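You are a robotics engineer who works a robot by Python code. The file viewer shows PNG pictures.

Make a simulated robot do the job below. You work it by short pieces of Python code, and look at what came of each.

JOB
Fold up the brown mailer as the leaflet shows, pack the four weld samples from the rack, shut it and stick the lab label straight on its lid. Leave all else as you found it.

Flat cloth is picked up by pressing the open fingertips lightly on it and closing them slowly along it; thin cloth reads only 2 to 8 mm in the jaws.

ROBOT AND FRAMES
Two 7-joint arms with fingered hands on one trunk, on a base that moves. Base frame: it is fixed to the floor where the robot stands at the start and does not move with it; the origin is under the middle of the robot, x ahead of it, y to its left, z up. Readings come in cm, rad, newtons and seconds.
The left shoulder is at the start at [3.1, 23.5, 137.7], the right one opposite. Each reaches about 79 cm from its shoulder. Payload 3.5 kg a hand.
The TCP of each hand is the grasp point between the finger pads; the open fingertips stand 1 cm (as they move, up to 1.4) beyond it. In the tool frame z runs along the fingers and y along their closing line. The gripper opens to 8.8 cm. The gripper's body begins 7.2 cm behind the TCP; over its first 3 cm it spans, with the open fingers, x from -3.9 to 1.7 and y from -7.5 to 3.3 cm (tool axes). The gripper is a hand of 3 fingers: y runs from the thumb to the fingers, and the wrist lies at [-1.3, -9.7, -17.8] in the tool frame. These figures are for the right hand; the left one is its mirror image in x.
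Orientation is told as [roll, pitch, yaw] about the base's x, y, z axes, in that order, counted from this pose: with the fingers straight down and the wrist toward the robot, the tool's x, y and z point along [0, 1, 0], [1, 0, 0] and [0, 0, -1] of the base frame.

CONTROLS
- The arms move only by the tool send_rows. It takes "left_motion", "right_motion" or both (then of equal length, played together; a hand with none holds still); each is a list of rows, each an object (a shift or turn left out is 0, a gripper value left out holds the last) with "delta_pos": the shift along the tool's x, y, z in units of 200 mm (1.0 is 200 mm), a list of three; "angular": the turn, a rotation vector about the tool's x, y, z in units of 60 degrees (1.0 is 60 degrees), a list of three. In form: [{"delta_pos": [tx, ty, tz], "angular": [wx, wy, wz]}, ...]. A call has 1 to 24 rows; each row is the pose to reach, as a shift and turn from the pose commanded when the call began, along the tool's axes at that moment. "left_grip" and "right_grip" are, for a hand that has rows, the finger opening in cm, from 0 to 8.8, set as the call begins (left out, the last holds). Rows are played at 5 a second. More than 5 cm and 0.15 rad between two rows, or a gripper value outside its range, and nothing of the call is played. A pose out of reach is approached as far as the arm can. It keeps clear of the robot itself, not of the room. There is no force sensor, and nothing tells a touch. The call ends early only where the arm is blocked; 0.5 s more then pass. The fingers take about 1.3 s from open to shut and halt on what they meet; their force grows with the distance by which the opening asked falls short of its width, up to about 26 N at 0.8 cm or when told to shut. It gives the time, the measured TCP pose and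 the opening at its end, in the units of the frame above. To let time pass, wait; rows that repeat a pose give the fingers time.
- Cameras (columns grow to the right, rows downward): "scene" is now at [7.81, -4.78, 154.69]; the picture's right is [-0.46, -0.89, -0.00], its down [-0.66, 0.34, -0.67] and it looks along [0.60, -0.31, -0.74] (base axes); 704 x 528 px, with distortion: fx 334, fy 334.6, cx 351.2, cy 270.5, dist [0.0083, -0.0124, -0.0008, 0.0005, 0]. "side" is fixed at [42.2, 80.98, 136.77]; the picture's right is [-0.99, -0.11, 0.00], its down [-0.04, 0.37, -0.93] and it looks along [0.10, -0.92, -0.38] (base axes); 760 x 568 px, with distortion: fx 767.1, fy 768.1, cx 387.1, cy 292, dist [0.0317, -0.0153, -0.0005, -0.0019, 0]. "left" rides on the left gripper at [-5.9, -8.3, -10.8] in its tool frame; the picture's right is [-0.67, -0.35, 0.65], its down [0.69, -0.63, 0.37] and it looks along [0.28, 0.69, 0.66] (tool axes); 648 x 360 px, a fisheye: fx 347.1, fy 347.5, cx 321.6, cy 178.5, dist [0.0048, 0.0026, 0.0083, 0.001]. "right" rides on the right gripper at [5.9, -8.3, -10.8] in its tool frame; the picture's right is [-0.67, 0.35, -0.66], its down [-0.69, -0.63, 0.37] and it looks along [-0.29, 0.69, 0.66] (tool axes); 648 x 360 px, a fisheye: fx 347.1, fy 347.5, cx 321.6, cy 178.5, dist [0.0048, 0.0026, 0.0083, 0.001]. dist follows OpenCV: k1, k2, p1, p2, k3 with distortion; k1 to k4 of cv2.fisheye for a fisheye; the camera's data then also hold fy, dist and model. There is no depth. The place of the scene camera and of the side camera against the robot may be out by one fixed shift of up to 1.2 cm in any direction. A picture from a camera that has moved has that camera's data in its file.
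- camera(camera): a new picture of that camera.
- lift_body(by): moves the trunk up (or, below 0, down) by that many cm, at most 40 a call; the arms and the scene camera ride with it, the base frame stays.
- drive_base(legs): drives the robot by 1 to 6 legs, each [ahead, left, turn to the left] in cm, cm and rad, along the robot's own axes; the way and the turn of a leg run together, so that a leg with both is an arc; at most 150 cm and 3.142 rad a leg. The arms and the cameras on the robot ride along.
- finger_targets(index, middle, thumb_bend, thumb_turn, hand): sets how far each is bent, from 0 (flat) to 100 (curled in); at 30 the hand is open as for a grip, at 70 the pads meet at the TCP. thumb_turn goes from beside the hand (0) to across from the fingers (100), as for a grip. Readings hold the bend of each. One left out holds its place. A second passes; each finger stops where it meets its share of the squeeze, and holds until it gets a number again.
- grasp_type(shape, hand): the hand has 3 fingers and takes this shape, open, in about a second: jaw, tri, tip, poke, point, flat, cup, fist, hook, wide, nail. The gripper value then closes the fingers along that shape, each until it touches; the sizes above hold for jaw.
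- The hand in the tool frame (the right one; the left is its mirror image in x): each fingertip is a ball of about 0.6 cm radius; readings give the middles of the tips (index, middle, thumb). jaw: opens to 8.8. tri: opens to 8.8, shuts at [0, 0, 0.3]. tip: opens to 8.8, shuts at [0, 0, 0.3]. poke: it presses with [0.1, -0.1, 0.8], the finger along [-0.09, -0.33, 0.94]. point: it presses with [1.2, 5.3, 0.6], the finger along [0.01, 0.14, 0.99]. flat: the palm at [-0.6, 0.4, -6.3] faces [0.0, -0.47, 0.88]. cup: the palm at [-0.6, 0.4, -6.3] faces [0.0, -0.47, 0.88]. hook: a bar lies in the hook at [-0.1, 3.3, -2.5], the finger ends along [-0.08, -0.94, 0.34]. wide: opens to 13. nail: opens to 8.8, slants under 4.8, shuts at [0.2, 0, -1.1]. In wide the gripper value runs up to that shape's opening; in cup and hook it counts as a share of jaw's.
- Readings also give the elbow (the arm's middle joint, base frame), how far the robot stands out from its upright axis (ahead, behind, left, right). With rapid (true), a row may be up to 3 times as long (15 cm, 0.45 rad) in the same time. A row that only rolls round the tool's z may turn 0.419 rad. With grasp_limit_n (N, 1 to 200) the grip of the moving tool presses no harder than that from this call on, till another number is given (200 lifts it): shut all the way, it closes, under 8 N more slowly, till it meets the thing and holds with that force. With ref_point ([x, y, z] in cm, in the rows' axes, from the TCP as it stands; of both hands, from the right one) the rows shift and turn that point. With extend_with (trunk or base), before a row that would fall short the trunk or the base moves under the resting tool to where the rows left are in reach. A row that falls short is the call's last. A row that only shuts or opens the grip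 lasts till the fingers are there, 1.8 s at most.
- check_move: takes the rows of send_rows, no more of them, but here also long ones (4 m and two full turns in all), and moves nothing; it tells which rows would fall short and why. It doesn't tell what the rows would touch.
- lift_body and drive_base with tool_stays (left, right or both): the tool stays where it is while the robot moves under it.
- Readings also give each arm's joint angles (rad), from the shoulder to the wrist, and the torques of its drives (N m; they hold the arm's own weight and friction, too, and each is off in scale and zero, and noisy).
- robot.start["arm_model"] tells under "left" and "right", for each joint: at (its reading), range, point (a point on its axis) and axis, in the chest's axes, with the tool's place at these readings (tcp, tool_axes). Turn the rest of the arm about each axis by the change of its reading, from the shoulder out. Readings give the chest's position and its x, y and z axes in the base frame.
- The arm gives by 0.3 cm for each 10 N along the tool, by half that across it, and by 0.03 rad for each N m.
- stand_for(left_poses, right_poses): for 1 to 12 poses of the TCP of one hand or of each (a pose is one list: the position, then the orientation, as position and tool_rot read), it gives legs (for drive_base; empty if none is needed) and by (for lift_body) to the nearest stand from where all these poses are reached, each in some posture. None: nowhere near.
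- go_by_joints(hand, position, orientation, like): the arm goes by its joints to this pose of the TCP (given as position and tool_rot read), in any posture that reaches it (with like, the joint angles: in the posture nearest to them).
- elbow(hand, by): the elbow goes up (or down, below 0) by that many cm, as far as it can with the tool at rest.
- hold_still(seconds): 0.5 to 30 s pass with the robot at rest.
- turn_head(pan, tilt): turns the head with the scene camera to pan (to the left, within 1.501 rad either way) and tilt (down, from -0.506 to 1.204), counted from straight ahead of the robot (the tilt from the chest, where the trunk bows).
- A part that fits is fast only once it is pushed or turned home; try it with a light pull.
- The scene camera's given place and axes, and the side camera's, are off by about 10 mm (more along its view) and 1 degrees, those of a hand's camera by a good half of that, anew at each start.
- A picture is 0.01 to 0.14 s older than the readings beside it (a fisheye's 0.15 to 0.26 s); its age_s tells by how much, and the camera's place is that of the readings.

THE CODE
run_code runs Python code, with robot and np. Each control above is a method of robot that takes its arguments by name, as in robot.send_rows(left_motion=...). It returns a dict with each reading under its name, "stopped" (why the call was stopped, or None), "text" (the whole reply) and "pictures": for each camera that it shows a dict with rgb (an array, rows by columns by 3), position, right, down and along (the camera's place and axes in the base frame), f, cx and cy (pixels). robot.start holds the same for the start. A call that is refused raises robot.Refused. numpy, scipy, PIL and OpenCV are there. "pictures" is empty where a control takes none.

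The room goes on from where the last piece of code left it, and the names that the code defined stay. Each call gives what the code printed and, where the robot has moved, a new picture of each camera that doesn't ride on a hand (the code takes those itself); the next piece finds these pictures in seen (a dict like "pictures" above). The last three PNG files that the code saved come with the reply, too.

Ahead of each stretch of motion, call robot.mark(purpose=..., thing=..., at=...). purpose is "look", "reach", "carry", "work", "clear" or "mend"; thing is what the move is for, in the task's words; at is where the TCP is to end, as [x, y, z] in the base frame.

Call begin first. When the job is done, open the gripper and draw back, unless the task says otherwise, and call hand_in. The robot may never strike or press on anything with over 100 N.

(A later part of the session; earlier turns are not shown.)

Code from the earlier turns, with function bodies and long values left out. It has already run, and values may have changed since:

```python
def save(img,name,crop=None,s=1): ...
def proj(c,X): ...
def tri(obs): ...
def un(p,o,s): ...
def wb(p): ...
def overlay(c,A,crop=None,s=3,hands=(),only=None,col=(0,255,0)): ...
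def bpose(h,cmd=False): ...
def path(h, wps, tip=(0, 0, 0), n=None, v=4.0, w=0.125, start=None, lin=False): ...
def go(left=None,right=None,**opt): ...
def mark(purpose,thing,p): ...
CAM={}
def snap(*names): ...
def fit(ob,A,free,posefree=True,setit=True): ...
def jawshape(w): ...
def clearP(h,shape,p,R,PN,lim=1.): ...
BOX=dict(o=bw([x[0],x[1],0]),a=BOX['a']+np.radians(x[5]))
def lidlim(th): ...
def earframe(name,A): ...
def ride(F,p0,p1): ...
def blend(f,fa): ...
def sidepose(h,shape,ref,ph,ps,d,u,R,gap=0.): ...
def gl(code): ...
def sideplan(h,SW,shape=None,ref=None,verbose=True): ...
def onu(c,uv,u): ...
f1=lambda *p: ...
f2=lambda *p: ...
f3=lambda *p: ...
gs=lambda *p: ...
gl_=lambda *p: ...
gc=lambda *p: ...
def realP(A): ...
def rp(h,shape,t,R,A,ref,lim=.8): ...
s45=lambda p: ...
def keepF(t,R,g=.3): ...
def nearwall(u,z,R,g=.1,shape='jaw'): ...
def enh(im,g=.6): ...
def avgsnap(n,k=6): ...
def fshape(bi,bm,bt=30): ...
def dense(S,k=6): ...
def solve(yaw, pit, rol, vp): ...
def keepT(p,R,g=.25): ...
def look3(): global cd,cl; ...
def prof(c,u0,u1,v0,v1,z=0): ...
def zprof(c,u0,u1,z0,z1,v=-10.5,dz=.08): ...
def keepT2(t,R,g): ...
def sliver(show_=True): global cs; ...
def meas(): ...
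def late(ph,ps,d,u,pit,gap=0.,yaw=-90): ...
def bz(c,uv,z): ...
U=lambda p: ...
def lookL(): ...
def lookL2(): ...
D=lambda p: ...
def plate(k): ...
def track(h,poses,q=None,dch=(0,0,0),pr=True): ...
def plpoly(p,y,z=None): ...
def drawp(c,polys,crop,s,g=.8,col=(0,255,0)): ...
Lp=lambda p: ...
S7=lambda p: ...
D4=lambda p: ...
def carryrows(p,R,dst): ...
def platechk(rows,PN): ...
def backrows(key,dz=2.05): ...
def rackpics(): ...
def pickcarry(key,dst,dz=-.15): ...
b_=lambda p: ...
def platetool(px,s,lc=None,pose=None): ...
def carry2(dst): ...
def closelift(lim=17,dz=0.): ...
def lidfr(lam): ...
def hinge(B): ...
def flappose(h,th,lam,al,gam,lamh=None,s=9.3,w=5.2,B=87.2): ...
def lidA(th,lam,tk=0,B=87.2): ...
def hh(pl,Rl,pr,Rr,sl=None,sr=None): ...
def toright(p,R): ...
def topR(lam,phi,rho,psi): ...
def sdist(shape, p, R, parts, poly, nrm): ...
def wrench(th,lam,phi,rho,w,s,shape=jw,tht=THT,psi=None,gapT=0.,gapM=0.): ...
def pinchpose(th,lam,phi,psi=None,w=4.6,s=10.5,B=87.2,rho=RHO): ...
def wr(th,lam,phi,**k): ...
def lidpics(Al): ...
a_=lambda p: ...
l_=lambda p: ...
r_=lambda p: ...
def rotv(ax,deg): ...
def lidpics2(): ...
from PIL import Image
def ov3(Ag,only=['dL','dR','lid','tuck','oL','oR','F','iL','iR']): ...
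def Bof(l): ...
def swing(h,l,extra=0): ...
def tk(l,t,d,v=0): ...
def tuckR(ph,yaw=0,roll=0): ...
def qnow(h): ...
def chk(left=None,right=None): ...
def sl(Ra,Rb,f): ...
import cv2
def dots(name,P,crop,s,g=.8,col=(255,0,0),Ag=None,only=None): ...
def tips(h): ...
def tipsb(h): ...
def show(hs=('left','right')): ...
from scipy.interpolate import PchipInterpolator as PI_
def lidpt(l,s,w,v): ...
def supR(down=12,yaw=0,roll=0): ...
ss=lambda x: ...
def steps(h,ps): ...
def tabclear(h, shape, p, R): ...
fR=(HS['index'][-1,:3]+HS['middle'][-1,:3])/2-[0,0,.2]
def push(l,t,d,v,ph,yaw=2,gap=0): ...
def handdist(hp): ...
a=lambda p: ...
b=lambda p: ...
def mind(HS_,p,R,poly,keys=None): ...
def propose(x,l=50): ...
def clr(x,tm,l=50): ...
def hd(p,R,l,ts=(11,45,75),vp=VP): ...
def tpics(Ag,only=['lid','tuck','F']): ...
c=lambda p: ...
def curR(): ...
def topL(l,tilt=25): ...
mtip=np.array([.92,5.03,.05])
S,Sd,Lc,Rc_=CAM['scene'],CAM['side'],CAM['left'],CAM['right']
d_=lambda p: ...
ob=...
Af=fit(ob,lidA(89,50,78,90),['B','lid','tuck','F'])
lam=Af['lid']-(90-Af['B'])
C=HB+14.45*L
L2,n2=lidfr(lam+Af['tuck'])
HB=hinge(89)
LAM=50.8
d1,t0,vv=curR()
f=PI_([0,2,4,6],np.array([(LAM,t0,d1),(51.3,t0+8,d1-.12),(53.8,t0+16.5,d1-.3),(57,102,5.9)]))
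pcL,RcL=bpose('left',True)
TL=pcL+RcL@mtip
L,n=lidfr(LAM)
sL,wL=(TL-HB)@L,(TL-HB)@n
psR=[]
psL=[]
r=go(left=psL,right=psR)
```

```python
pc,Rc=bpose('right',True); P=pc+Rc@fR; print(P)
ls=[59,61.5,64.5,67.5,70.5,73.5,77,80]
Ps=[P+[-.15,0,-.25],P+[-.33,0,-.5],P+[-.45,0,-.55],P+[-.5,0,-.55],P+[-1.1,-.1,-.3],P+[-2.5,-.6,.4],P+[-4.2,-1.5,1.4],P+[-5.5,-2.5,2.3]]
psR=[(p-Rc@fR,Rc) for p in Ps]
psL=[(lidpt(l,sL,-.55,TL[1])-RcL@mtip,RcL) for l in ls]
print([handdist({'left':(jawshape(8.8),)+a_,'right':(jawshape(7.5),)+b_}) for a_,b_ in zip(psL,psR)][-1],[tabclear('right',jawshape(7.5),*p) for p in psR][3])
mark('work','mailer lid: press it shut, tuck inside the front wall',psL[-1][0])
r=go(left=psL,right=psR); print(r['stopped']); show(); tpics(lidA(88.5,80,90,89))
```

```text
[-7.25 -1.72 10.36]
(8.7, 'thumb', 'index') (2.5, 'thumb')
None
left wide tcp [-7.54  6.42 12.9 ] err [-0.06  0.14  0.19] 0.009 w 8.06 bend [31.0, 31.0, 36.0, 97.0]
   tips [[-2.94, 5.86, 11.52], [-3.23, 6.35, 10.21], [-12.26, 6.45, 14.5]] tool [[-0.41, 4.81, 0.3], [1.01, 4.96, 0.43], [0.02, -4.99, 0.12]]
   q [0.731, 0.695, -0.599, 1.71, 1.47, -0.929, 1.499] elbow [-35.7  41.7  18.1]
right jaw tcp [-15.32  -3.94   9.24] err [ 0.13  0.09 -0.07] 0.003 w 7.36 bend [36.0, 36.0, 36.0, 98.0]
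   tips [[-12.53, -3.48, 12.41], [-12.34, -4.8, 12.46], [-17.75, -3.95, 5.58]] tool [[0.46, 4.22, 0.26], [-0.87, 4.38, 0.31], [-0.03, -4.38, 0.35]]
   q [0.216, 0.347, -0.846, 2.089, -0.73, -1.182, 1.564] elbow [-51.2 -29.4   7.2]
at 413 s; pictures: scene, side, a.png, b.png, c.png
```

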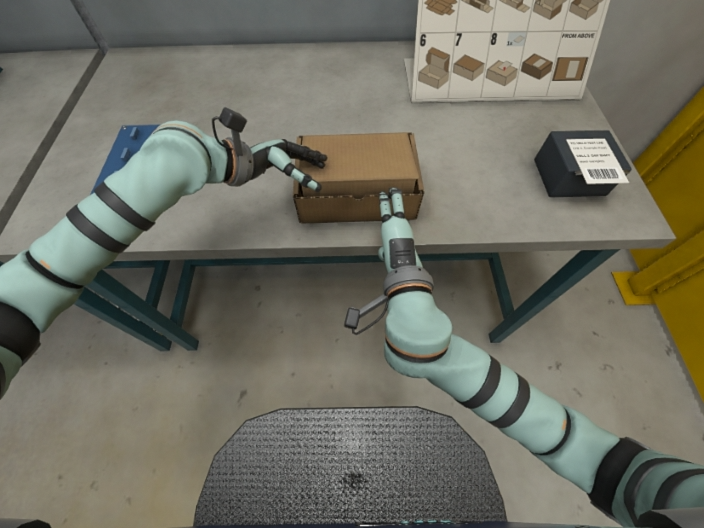

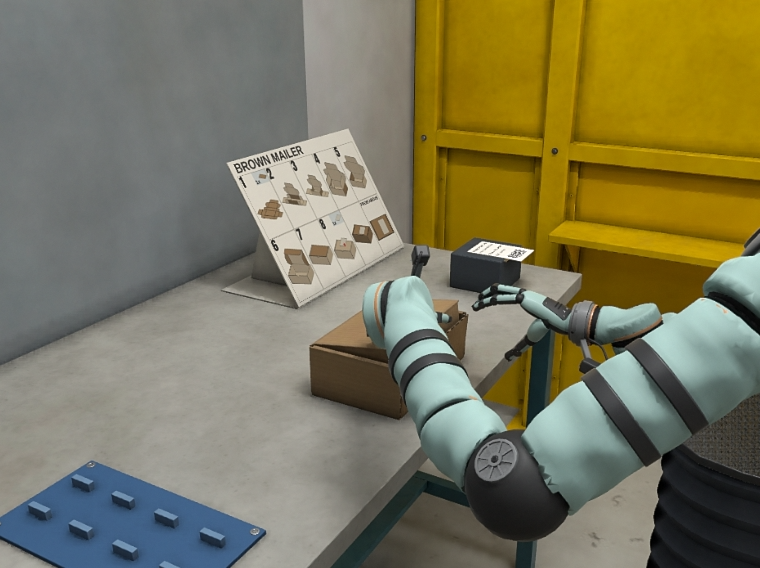

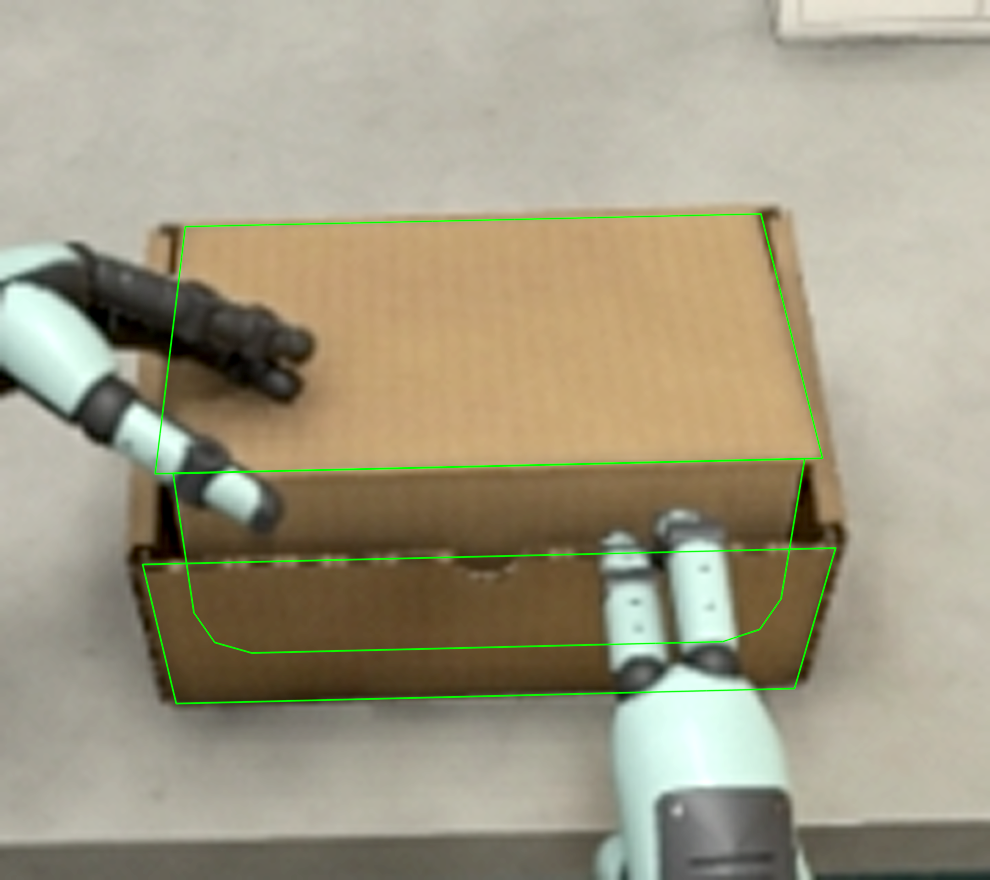

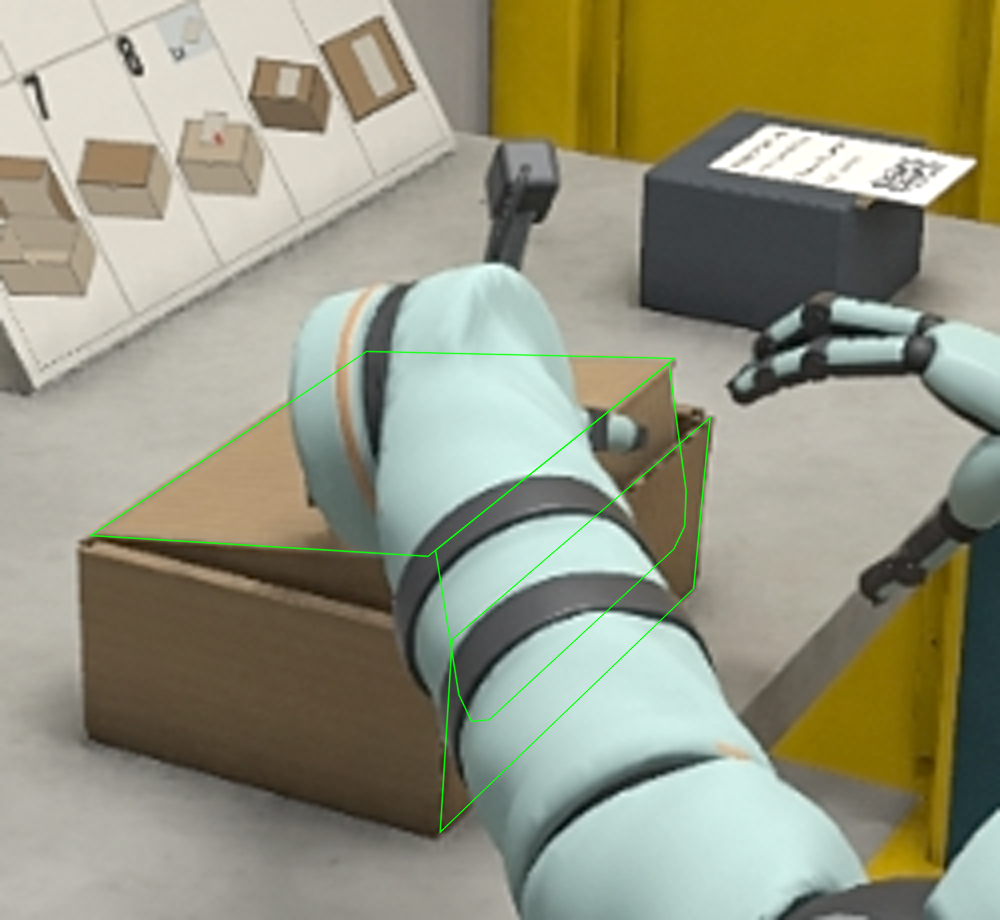

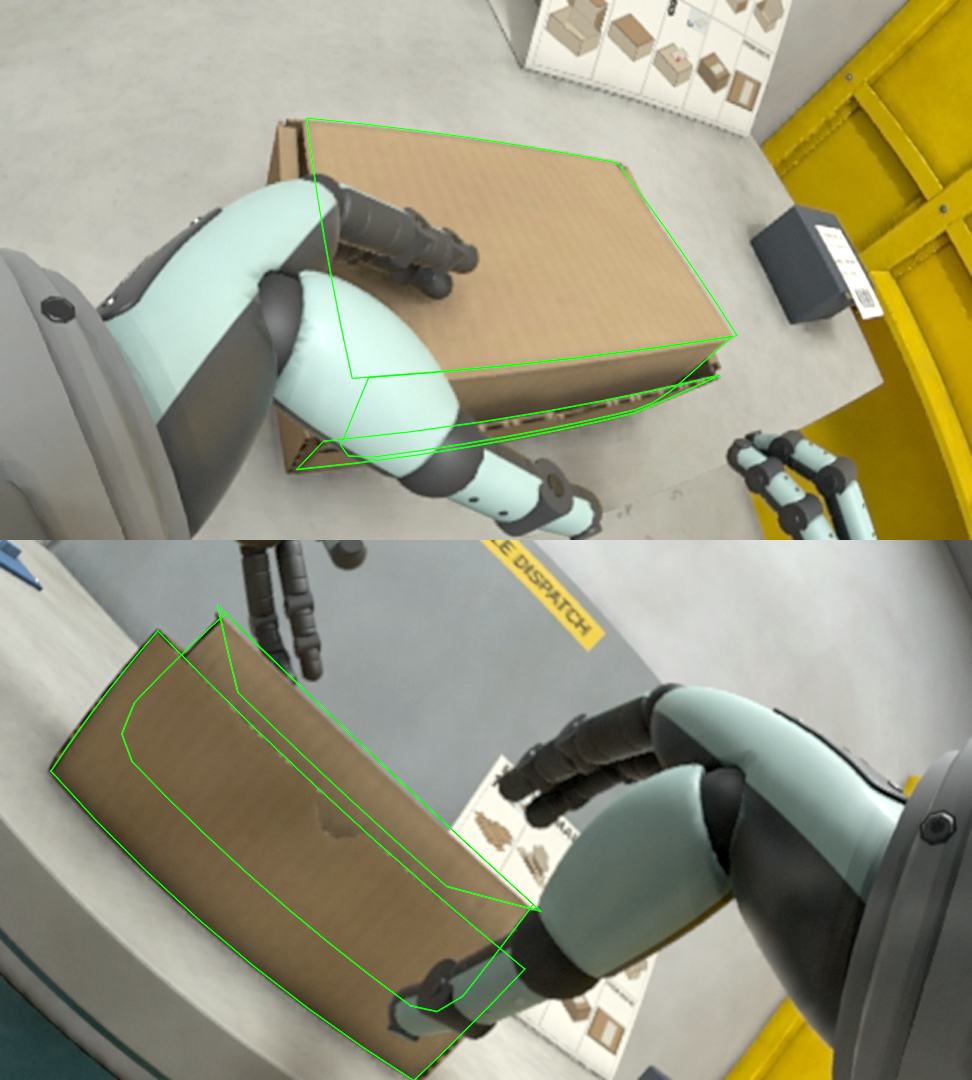

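```python
ls=[83,86,88.5,90.5,92,92.7]
psL=[(lidpt(l,sL,-.55,TL[1])-RcL@mtip,RcL) for l in ls]
print(clearP('left',jawshape(8.8),*psL[-1],realP(lidA(88.5,91.5,87,89)),1.2))
mark('work','mailer lid: press it home',psL[-1][0])
r=go(left=psL); print(r['stopped']); show(('left',)); tpics(lidA(88.5,91,87,89))
```

```text
['index-lid 0.8', 'middle-lid -0.4', 'middle-eFL 1.2', 'middle-dL 0.7', 'middle-oL 1.0', 'middle-rL 0.7', 'middle-iL 0.7']
None
left wide tcp [-7.71  6.21 10.59] err [ 0.04 -0.07  0.28] 0.010 w 7.98 bend [31.0, 31.0, 36.0, 97.0]
   tips [[-3.1, 5.65, 9.22], [-3.36, 6.18, 8.12], [-12.44, 6.23, 12.18]] tool [[-0.41, 4.81, 0.3], [0.83, 4.92, 0.3], [0.02, -4.99, 0.12]]
   q [0.696, 0.67, -0.609, 1.677, 1.454, -0.887, 1.433] elbow [-36.6  41.   16.8]
at 415 s; pictures: scene, side, a.png, b.png, c.png
```

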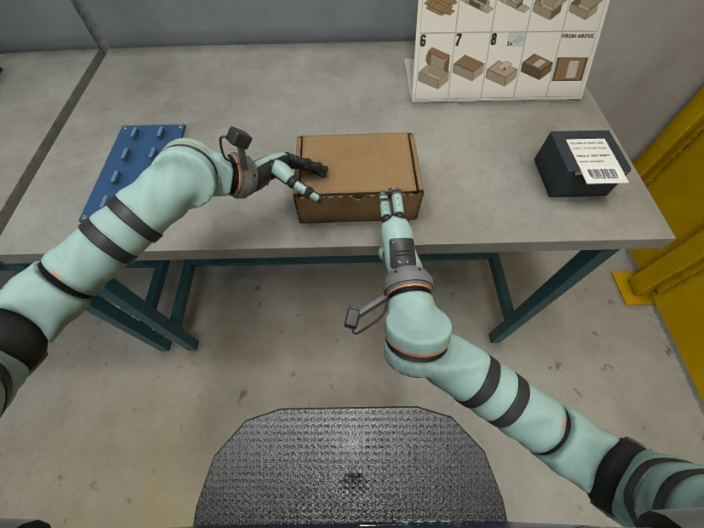

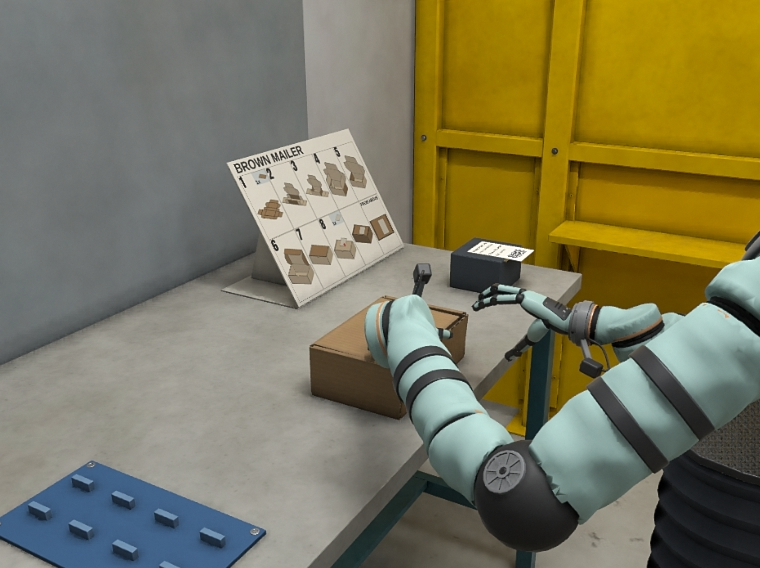

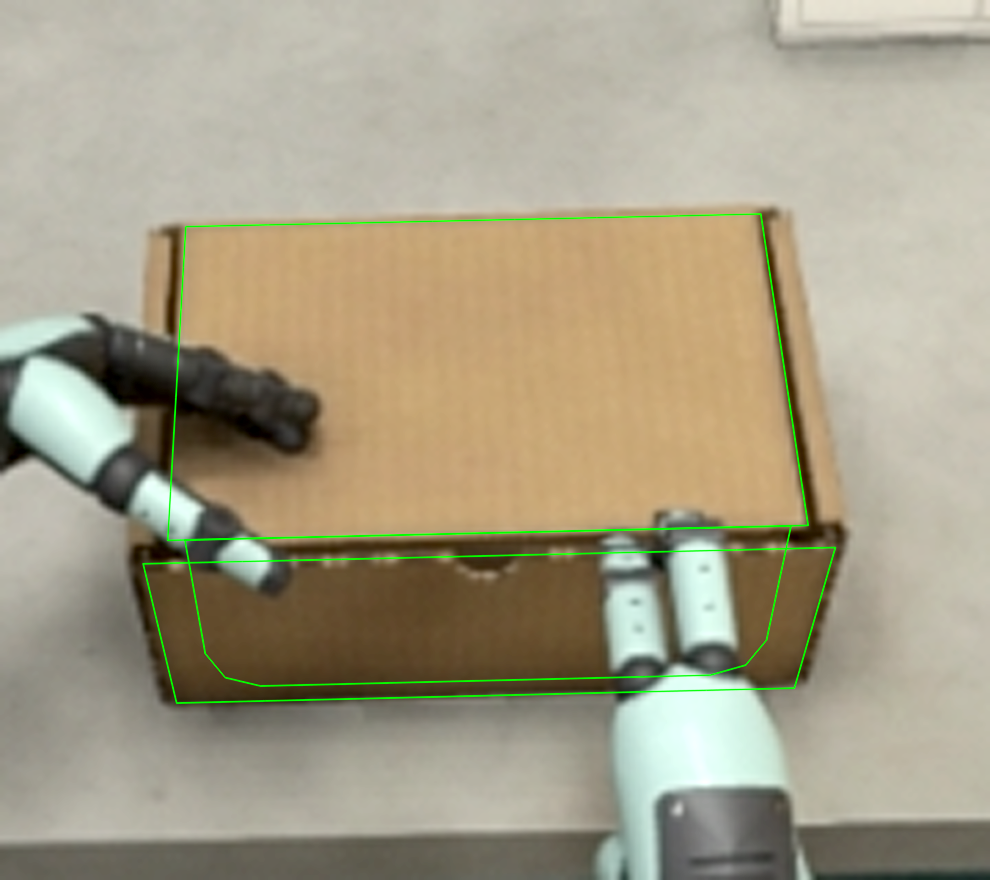

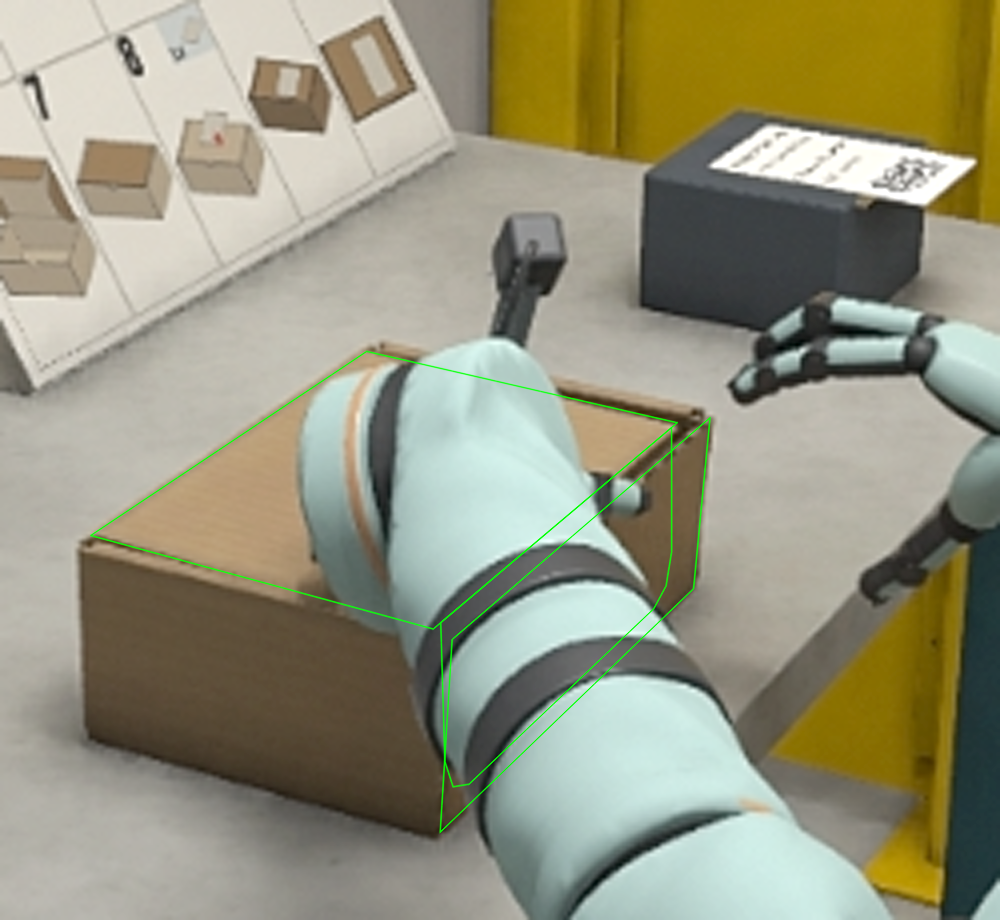

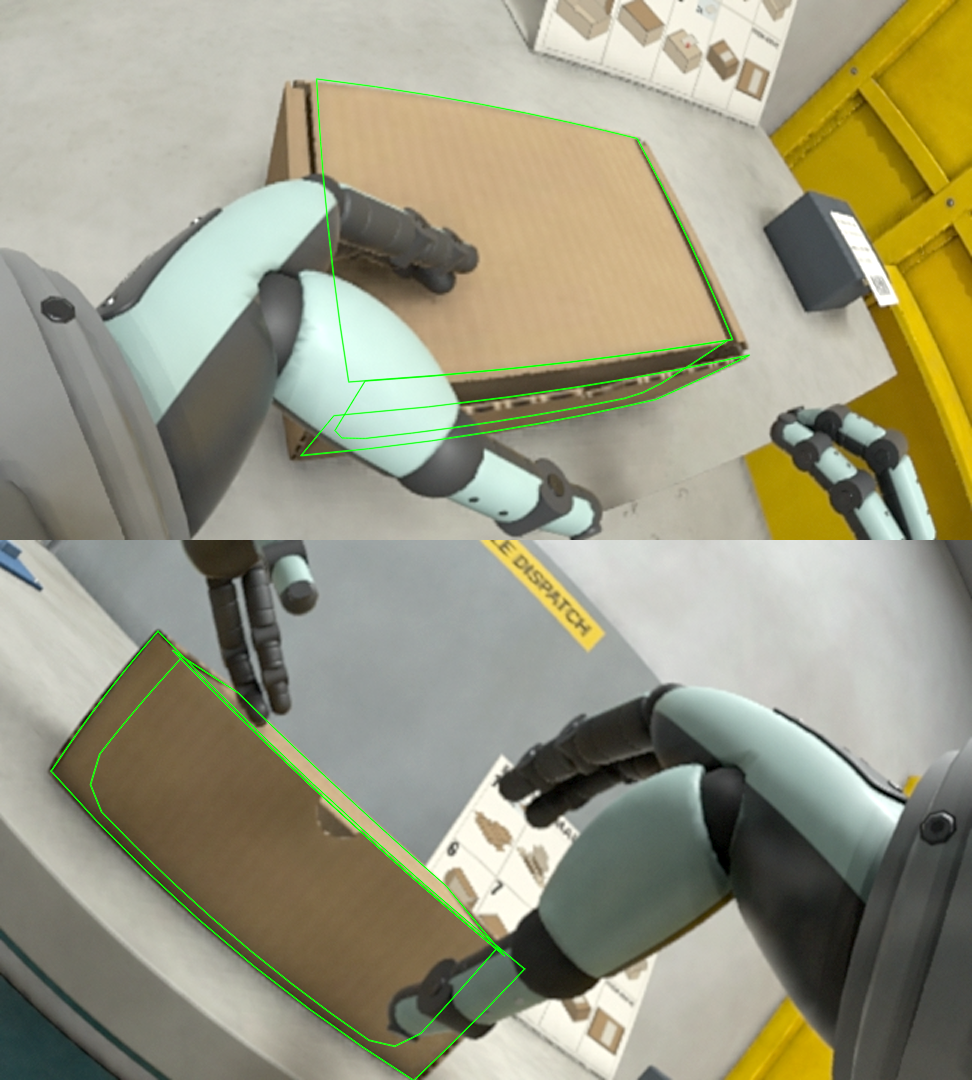

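```python
avgsnap('scene',8); avgsnap('side',8); avgsnap('left',6)
save(enh(CAM['scene']['rgb'],.8),'a.png',(520,115,645,210),8)
save(enh(CAM['side']['rgb'],.7),'b.png',(440,225,545,305),9)
im1=np.array(Image.fromarray(CAM['scene']['rgb']).crop((480,25,600,100)).resize((960,600),Image.BICUBIC))
im2=np.array(Image.fromarray(CAM['side']['rgb']).crop((325,205,405,265)).resize((640,480),Image.BICUBIC)); im3=np.array(Image.fromarray(enh(CAM['left']['rgb'],.8)).crop((500,110,620,230)).resize((480,480),Image.BICUBIC))
save(np.vstack([im1,np.hstack([im2[:,:480],im3])]),'c.png',None,1)
```

```text
at 419 s; pictures: a.png, b.png, c.png
```

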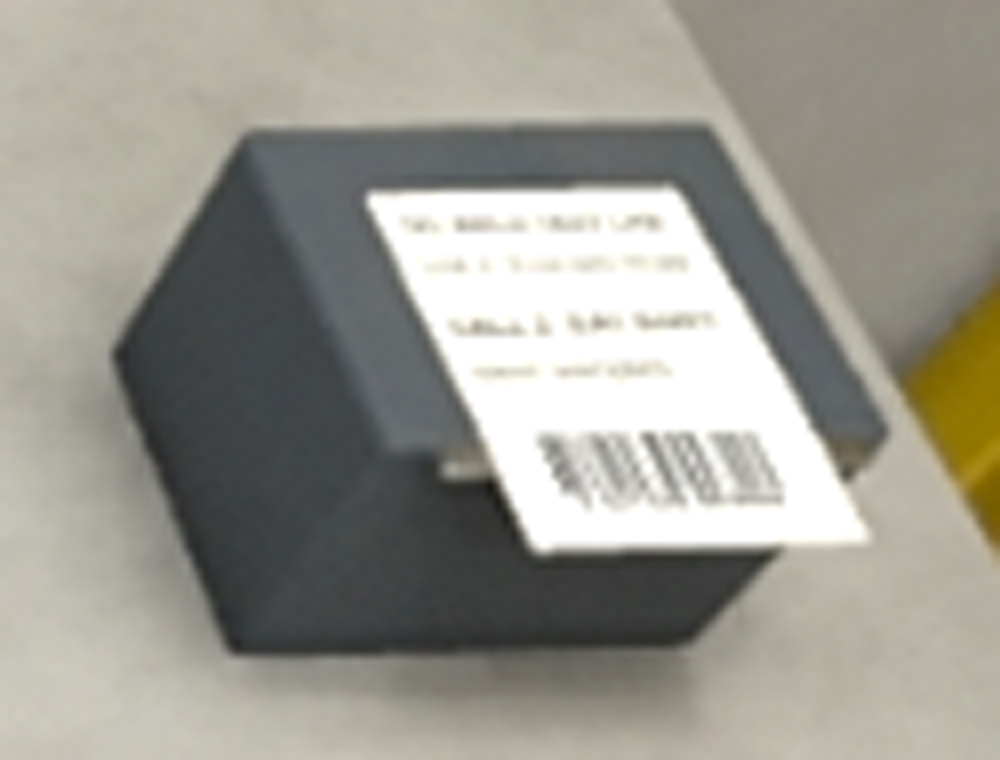

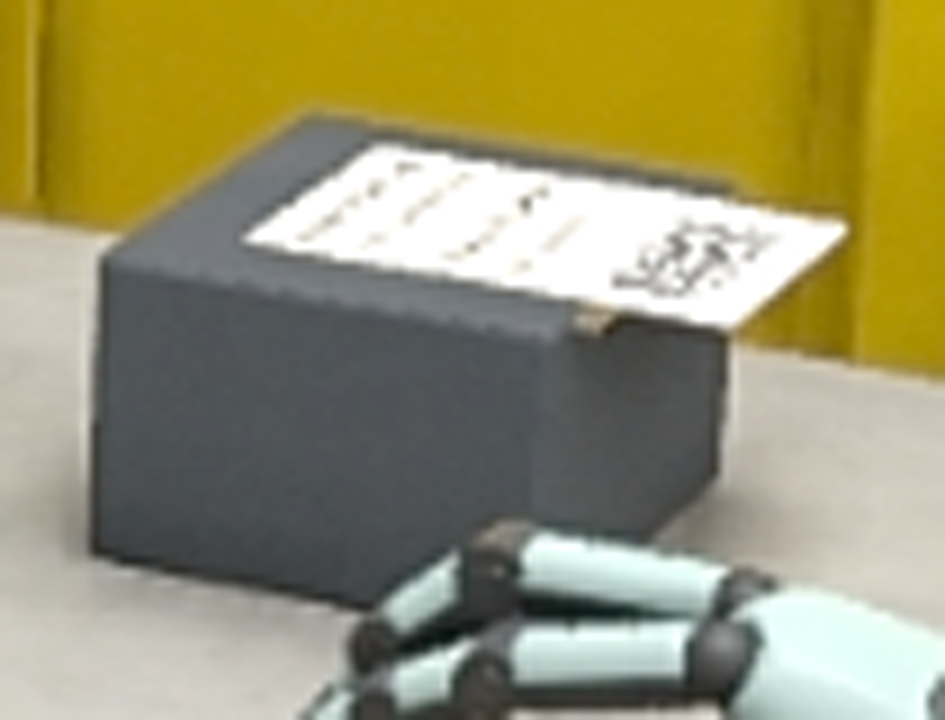

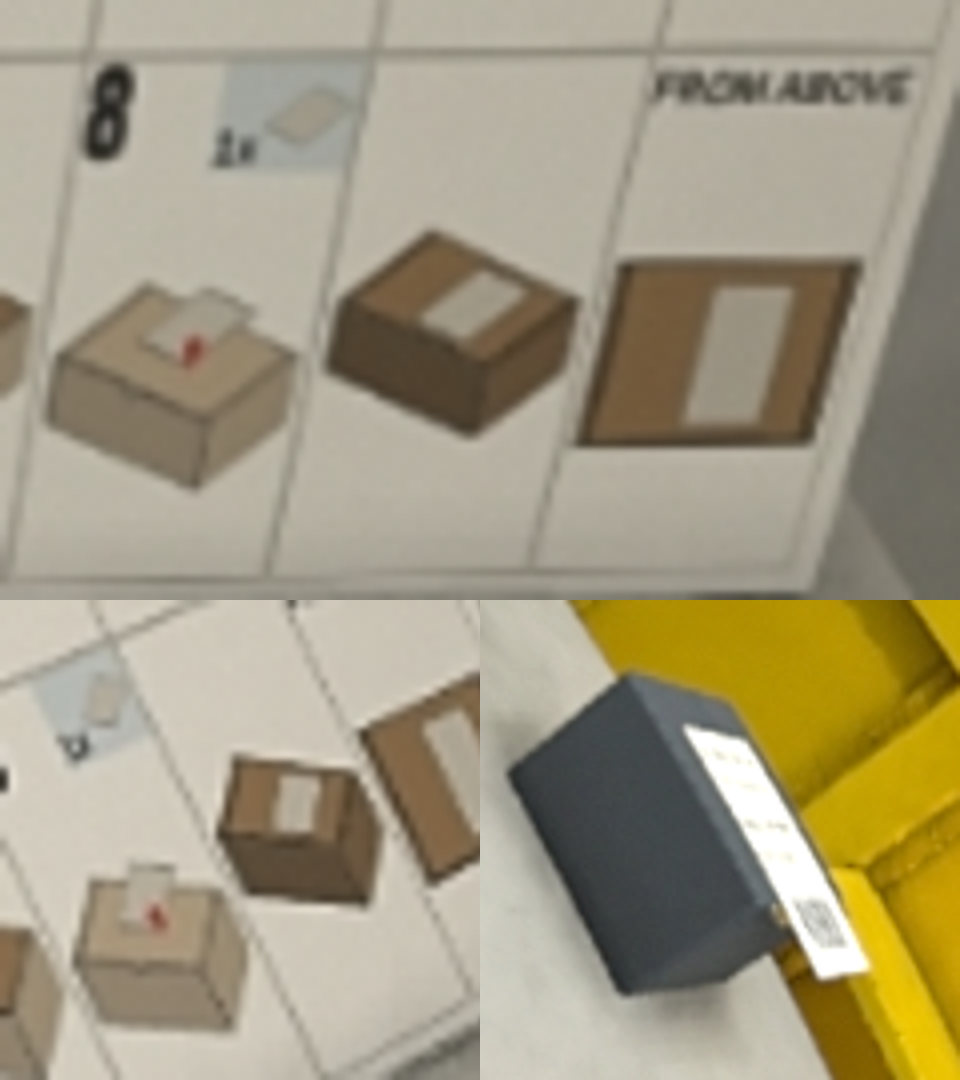

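```python
def big(name,crop,s): return np.array(Image.fromarray(CAM[name]['rgb']).crop(crop).resize((int((crop[2]-crop[0])*s),int((crop[3]-crop[1])*s)),Image.LANCZOS))
def stretch(im):
    im=im.astype(float); lo,hi=np.percentile(im,1),np.percentile(im,99.5); return np.clip((im-lo)/(hi-lo)*255,0,255).astype(np.uint8)
Image.fromarray(stretch(big('scene',(545,48,595,90),20))).save('a.png')
Image.fromarray(stretch(big('side',(365,208,400,248),24))).save('b.png')
Image.fromarray(stretch(big('left',(455,15,520,75),15))).save('c.png')
```

```text
at 419 s; pictures: a.png, b.png, c.png
```

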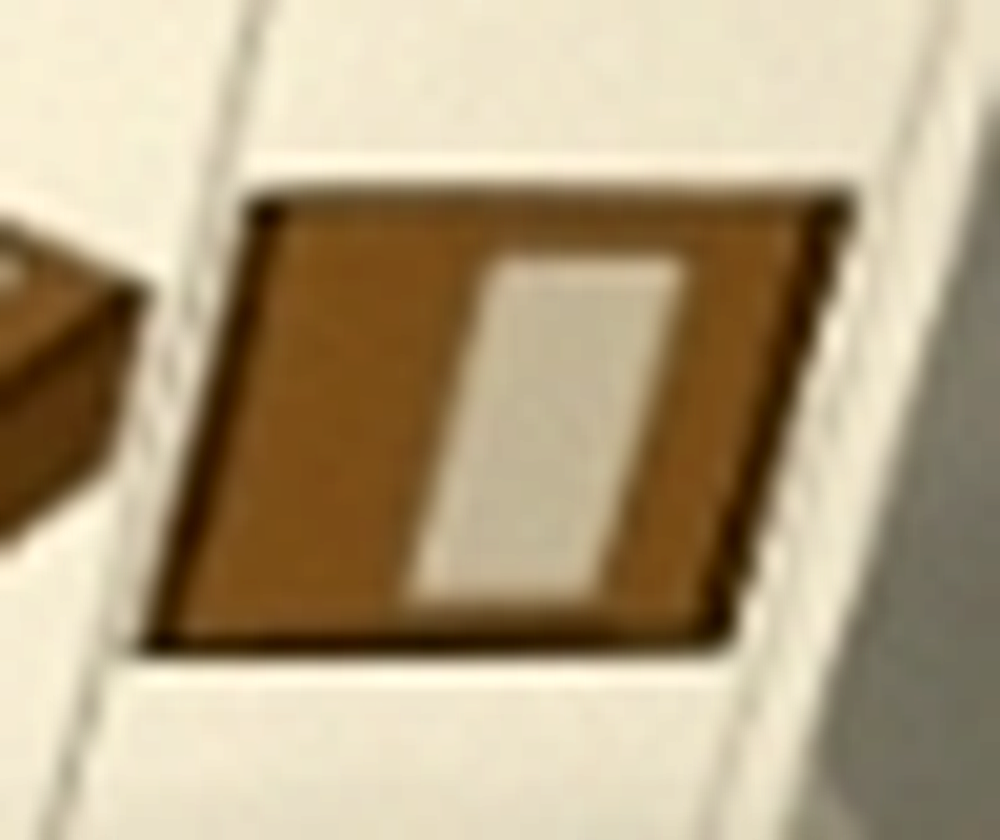

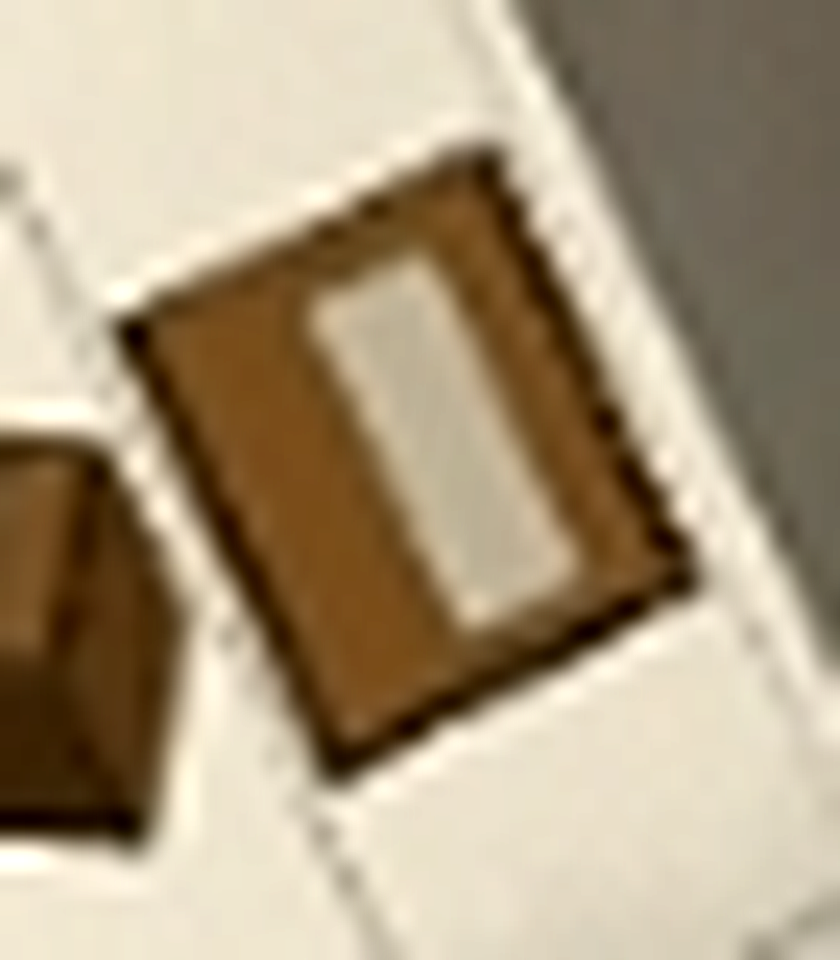

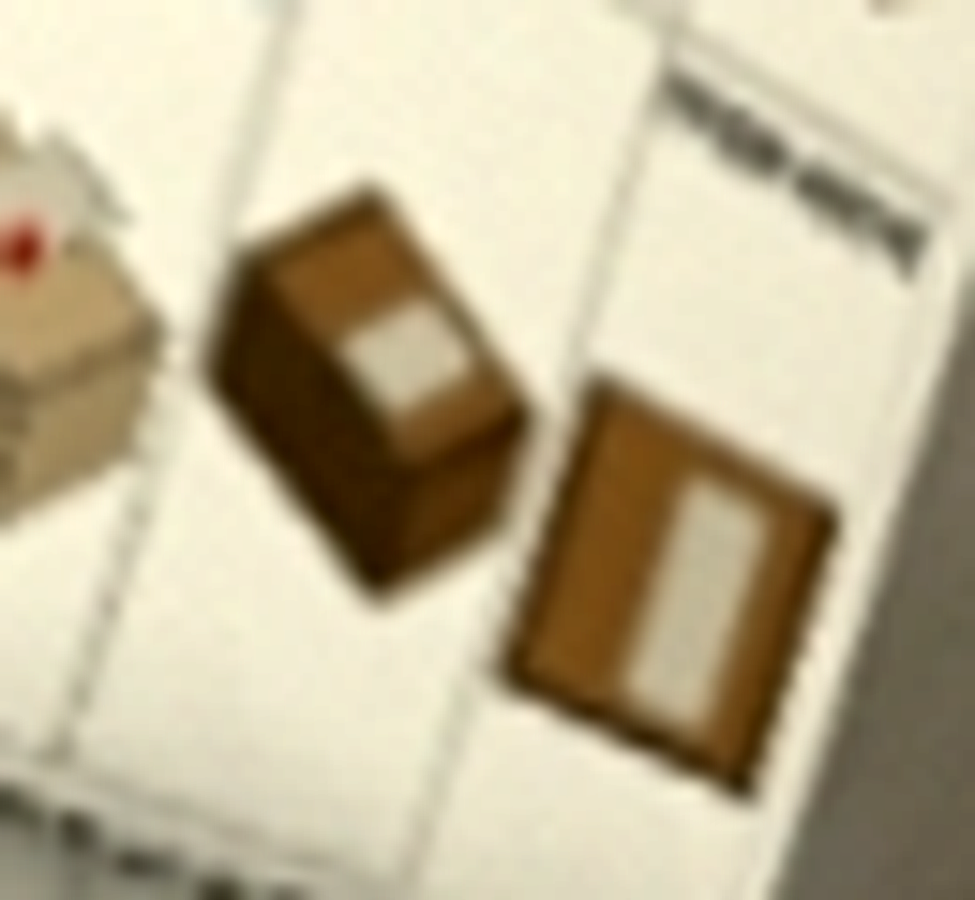

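```python
dst=np.float32([[7.6,11.3],[7.6,-11.3],[-7.6,-11.3],[-7.6,11.3]])
for bx,lb in (([(242,192),(862,190),(728,655),(135,660)],[(487,255),(690,257),(603,603),(405,605)]),([(112,325),(497,140),(703,590),(330,785)],[(305,305),(425,247),(585,575),(465,635)]),([(590,368),(843,512),(750,803),(497,683)],[(688,473),(775,520),(705,738),(622,693)])):
    Hm=cv2.getPerspectiveTransform(np.float32(bx),dst); q=cv2.perspectiveTransform(np.float32([lb]),Hm)[0]; print(q.round(2).tolist(),'centre',q.mean(0).round(2))
S,Sd,Lc=CAM['scene'],CAM['side'],CAM['left']
a=lambda p:un(p,(520,115),8); b=lambda p:un(p,(440,225),9); c=lambda p:un((p[0]-480,p[1]-600),(500,110),4)
pts={'BL':[(S,a((366,192))),(Sd,b((243,241))),(Lc,c((683,726)))],'BR':[(S,a((675,186))),(Sd,b((375,143))),(Lc,c((745,738)))],'FR':[(S,a((870,541))),(Sd,b((850,224))),(Lc,c((870,968)))],'FL':[(S,a((535,553))),(Sd,b((730,330))),(Lc,c((820,979)))],
 'dBL':[(S,a((247,130))),(Sd,b((101,259))),(Lc,c((632,670)))],'dFL':[(S,a((385,452))),(Sd,b((540,342))),(Lc,c((762,908)))],'lip':[(S,a((445,477))),(Sd,b((597,333)))],'dFLb':[(S,a((230,653))),(Lc,c((622,995)))],'dFRb':[(S,a((690,645))),(Sd,b((720,475)))]}
LB={}
for k,ob in pts.items():
    o=tri(ob); P=o[0] if isinstance(o,tuple) else o
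    LB[k]=np.array(P); print(k,np.round(P,2),'box',wb(np.array(P)).round(2),[np.round(np.linalg.norm(proj(c_,np.array(P))[0]-uv),1) for c_,uv in ob])
```

```text
[[5.599999904632568, 1.8200000524520874], [5.510000228881836, -5.659999847412109], [-5.789999961853027, -5.949999809265137], [-5.809999942779541, 1.559999942779541]] centre [-0.12 -2.06]
[[5.650000095367432, 1.7599999904632568], [5.639999866485596, -5.340000152587891], [-5.5, -5.760000228881836], [-5.440000057220459, 1.4700000286102295]] centre [ 0.09 -1.97]
[[5.550000190734863, 1.7799999713897705], [5.610000133514404, -6.059999942779541], [-5.610000133514404, -5.940000057220459], [-5.400000095367432, 1.6799999475479126]] centre [ 0.04 -2.13]
BL [ 41.88 -66.73  87.54] box [  5.49 -41.12   7.22] [np.float64(1.0), np.float64(0.4), np.float64(0.7)]
BR [ 38.97 -73.89  87.6 ] box [  5.58 -48.85   7.28] [np.float64(0.4), np.float64(0.4), np.float64(0.2)]
FR [ 28.3  -69.25  87.54] box [ -6.06 -48.7    7.22] [np.float64(0.6), np.float64(0.1), np.float64(0.5)]
FL [ 31.22 -62.25  87.4 ] box [ -6.07 -41.1    7.08] [np.float64(0.6), np.float64(0.2), np.float64(0.7)]
dBL [ 44.99 -65.77  87.43] box [  7.99 -39.02   7.11] [np.float64(0.9), np.float64(0.7), np.float64(0.3)]
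dFL [ 35.16 -61.48  87.26] box [ -2.74 -38.88   6.94] [np.float64(0.7), np.float64(0.9), np.float64(1.3)]
lip [ 34.09 -62.52  87.11] box [ -3.32 -40.25   6.79] [np.float64(0.1), np.float64(0.1)]
dFLb [ 35.22 -61.57  80.28] box [ -2.64 -38.93  -0.04] [np.float64(0.6), np.float64(0.7)]
dFRb [ 30.62 -72.53  80.24] box [ -2.65 -50.82  -0.08] [np.float64(0.4), np.float64(0.3)]
at 419 s; pictures: none, as the robot has not moved
```

```python
LZ=7.2; LV=-44.93; LU0=-6.0
RG=tuckR(68,0); refp=np.array([-.1,0,.05])
pinL=np.array([LU0+1.35,LV,LZ])
wps=[(np.array([-15.,-24,10.]),tuckR(60,0),4.),(np.array([-11.5,-41.5,8.2]),RG,4.),(pinL+[-3.4,0,.3],RG,2.2),(pinL,RG,1.2)]
psR=path('right',wps,tip=refp); N=len(psR); print(N,max(s[0] for s in steps('right',psR)))
def presR(tilt=50,yaw=0,roll=0): return supR(tilt,yaw,roll)
RW=supR(50,5,0); print(RW.round(2))
pcL,RcL=bpose('left',True)
psL=path('left',[(pcL+[.2,.3,1.5],RcL,1.),(np.array([-2.,8,14.5]),sl(RcL,RW,.6),2),(np.array([2.,7,14.]),RW,2)],n=N-4); psL=psL+[psL[-1]]*4
print(chk(left=psL,right=psR))
for p,R in psR[-8:]: print(p.round(1),tabclear('right',jawshape(3),p,R),end='; ')
print(); print([ (p+R@mtip).round(1).tolist() for p,R in psL[:6]])
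_=track('right',psR[3::3],q=qnow('right'))
# later poses
tg=np.array([-4.4,-2.05,9.5]); print(chk(right=[(pinL-RG@refp,RG),(pinL+[-2,0,6]-RG@refp,RG),(tg+[0,0,5],RG),(tg,tuckR(58,0))],left=[psL[-1],psL[-1],(np.array([4.,-2,11]),RW),(np.array([4.,-2,8.5]),RW)]))
print(handdist({'left':(jawshape(.2),np.array([4.,-2,8.5]),RW),'right':(jawshape(3.),tg,tuckR(58,0))}),handdist({'left':(jawshape(.2),np.array([2.,7,14]),RW),'right':(jawshape(.2),tg+[0,0,4],RG)}))
print(clearP('right',jawshape(.2),tg,tuckR(58,0),realP(lidA(88.5,91,87,89)),1.))
```

```text
15 4.4
[[-0.07  1.    0.06]
 [ 0.76  0.09 -0.64]
 [-0.64  0.   -0.77]]
every row is in reach
[-13.3 -35.9   9. ] (6.6, 'thumb'); [-12.3 -39.5   8.5] (6.0, 'thumb'); [-11.3 -41.9   8.1] (5.6, 'thumb'); [ -9.8 -43.9   7.8] (5.3, 'thumb'); [ -8.2 -44.8   7.5] (5.0, 'thumb'); [ -6.9 -44.8   7.4] (4.8, 'thumb'); [ -5.7 -44.8   7.3] (4.7, 'thumb'); [ -4.7 -44.8   7.2] (4.4, 'cam'); 
[[-3.3, 6.6, 8.4], [-3.2, 6.7, 9.0], [-2.9, 7.0, 9.7], [-2.1, 7.4, 10.5], [-0.8, 7.9, 11.4], [0.6, 8.4, 12.2]]
[-15.2 -19.6  10. ] [ 0.03  0.77 -0.61  2.17 -0.88 -0.95  1.89] e 0.00 margin 0.34 elb [-56. -41.  13.]
[-14.2 -31.8   9.5] [-0.1   0.96 -0.39  1.99 -1.25 -0.79  2.43] e 0.01 margin 0.53 elb [-59. -45.  18.]
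[-11.3 -41.9   8.1] [-0.03  1.04 -0.38  1.64 -1.57 -0.85  2.98] e 0.49 margin 0.02 elb [-57. -47.  20.]
[ -6.9 -44.8   7.4] [ 0.08  0.96 -0.31  1.46 -1.68 -0.7   2.98] e 2.22 margin 0.02 elb [-52. -47.  21.]
every row is in reach
(3.1, 'thumb', 'index') (8.5, 'thumb', 'index')
['thumb-F 0.3', 'thumb-lid 0.2', 'thumb-tuck 0.2']
at 422 s; pictures: scene, side
```

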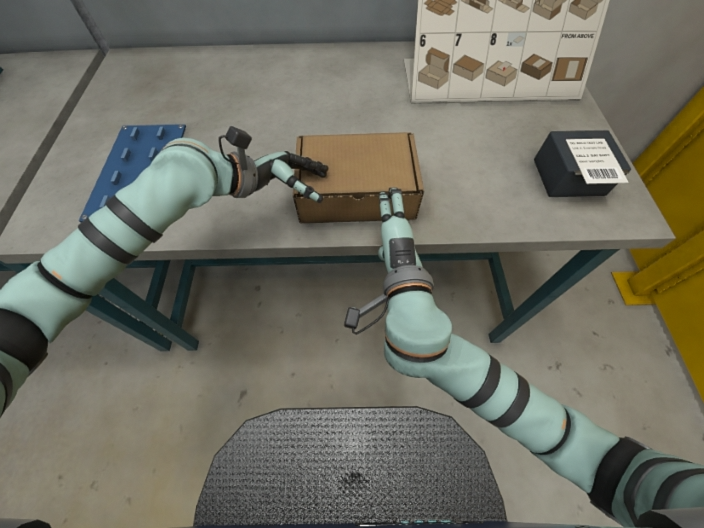

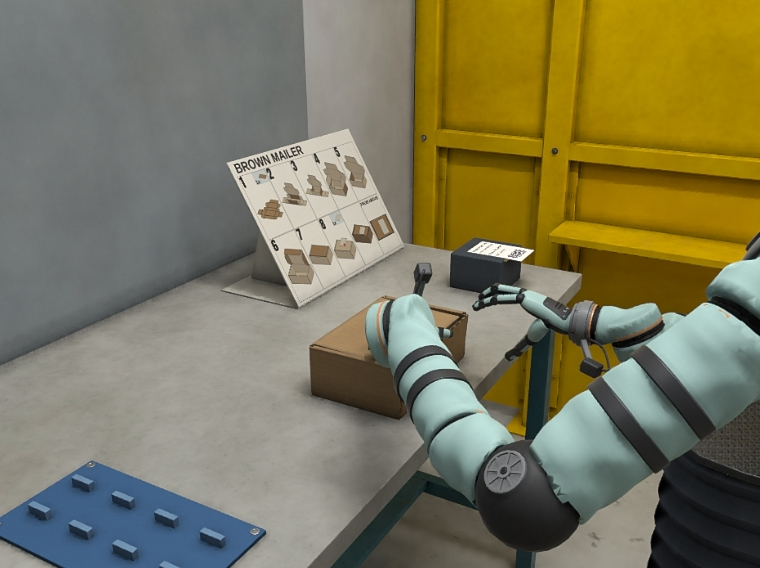

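```python
mark('reach','lab label on the dispenser',psR[-1][0])
r=go(left=psL,right=psR,left_grip=0,right_grip=3.0); print(r['stopped']); show()
avgsnap('scene',3); snap('side','left','right')
Image.fromarray(enh(overlay(CAM['scene'],lidA(88.5,91,87,89),(270,95,450,255),5.5,only=['lid','F']),.8)).save('a.png')
save(enh(CAM['side']['rgb'],.75),'b.png',(290,200,600,440),3.2)
save(np.vstack([enh(overlay(CAM[h],lidA(88.5,91,87,89),(0,0,648,360),1.5,only=['lid','F']),.75) for h in ('left','right')]),'c.png',None,1)
```

```text
None
left wide tcp [ 2.    7.07 14.08] err [0.   0.07 0.08] 0.005 w 3.04 bend [37.0, 71.0, 59.0, 100.0]
   tips [[6.24, 6.82, 14.09], [2.23, 7.57, 13.28], [0.21, 6.88, 13.91]] tool [[-0.48, 4.2, 0.37], [0.88, 0.27, 0.3], [0.08, -1.8, 0.16]]
   q [0.997, 0.621, -0.698, 1.497, 1.108, -1.045, 1.47] elbow [-30.1  37.4  22.4]
right jaw tcp [ -4.71 -44.81   7.32] err [-0.02  0.02  0.1 ] 0.004 w 2.89 bend [57.0, 57.0, 57.0, 100.0]
   tips [[-3.64, -44.24, 9.17], [-3.61, -45.71, 9.1], [-5.23, -44.83, 5.21]] tool [[0.57, 2.12, 0.3], [-0.9, 2.06, 0.36], [-0.02, -2.15, 0.31]]
   q [0.257, 0.276, 0.569, 1.326, -1.108, 0.679, 0.995] elbow [-49.4 -30.7   7.7]
at 427 s; pictures: scene, side, a.png, b.png, c.png
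```

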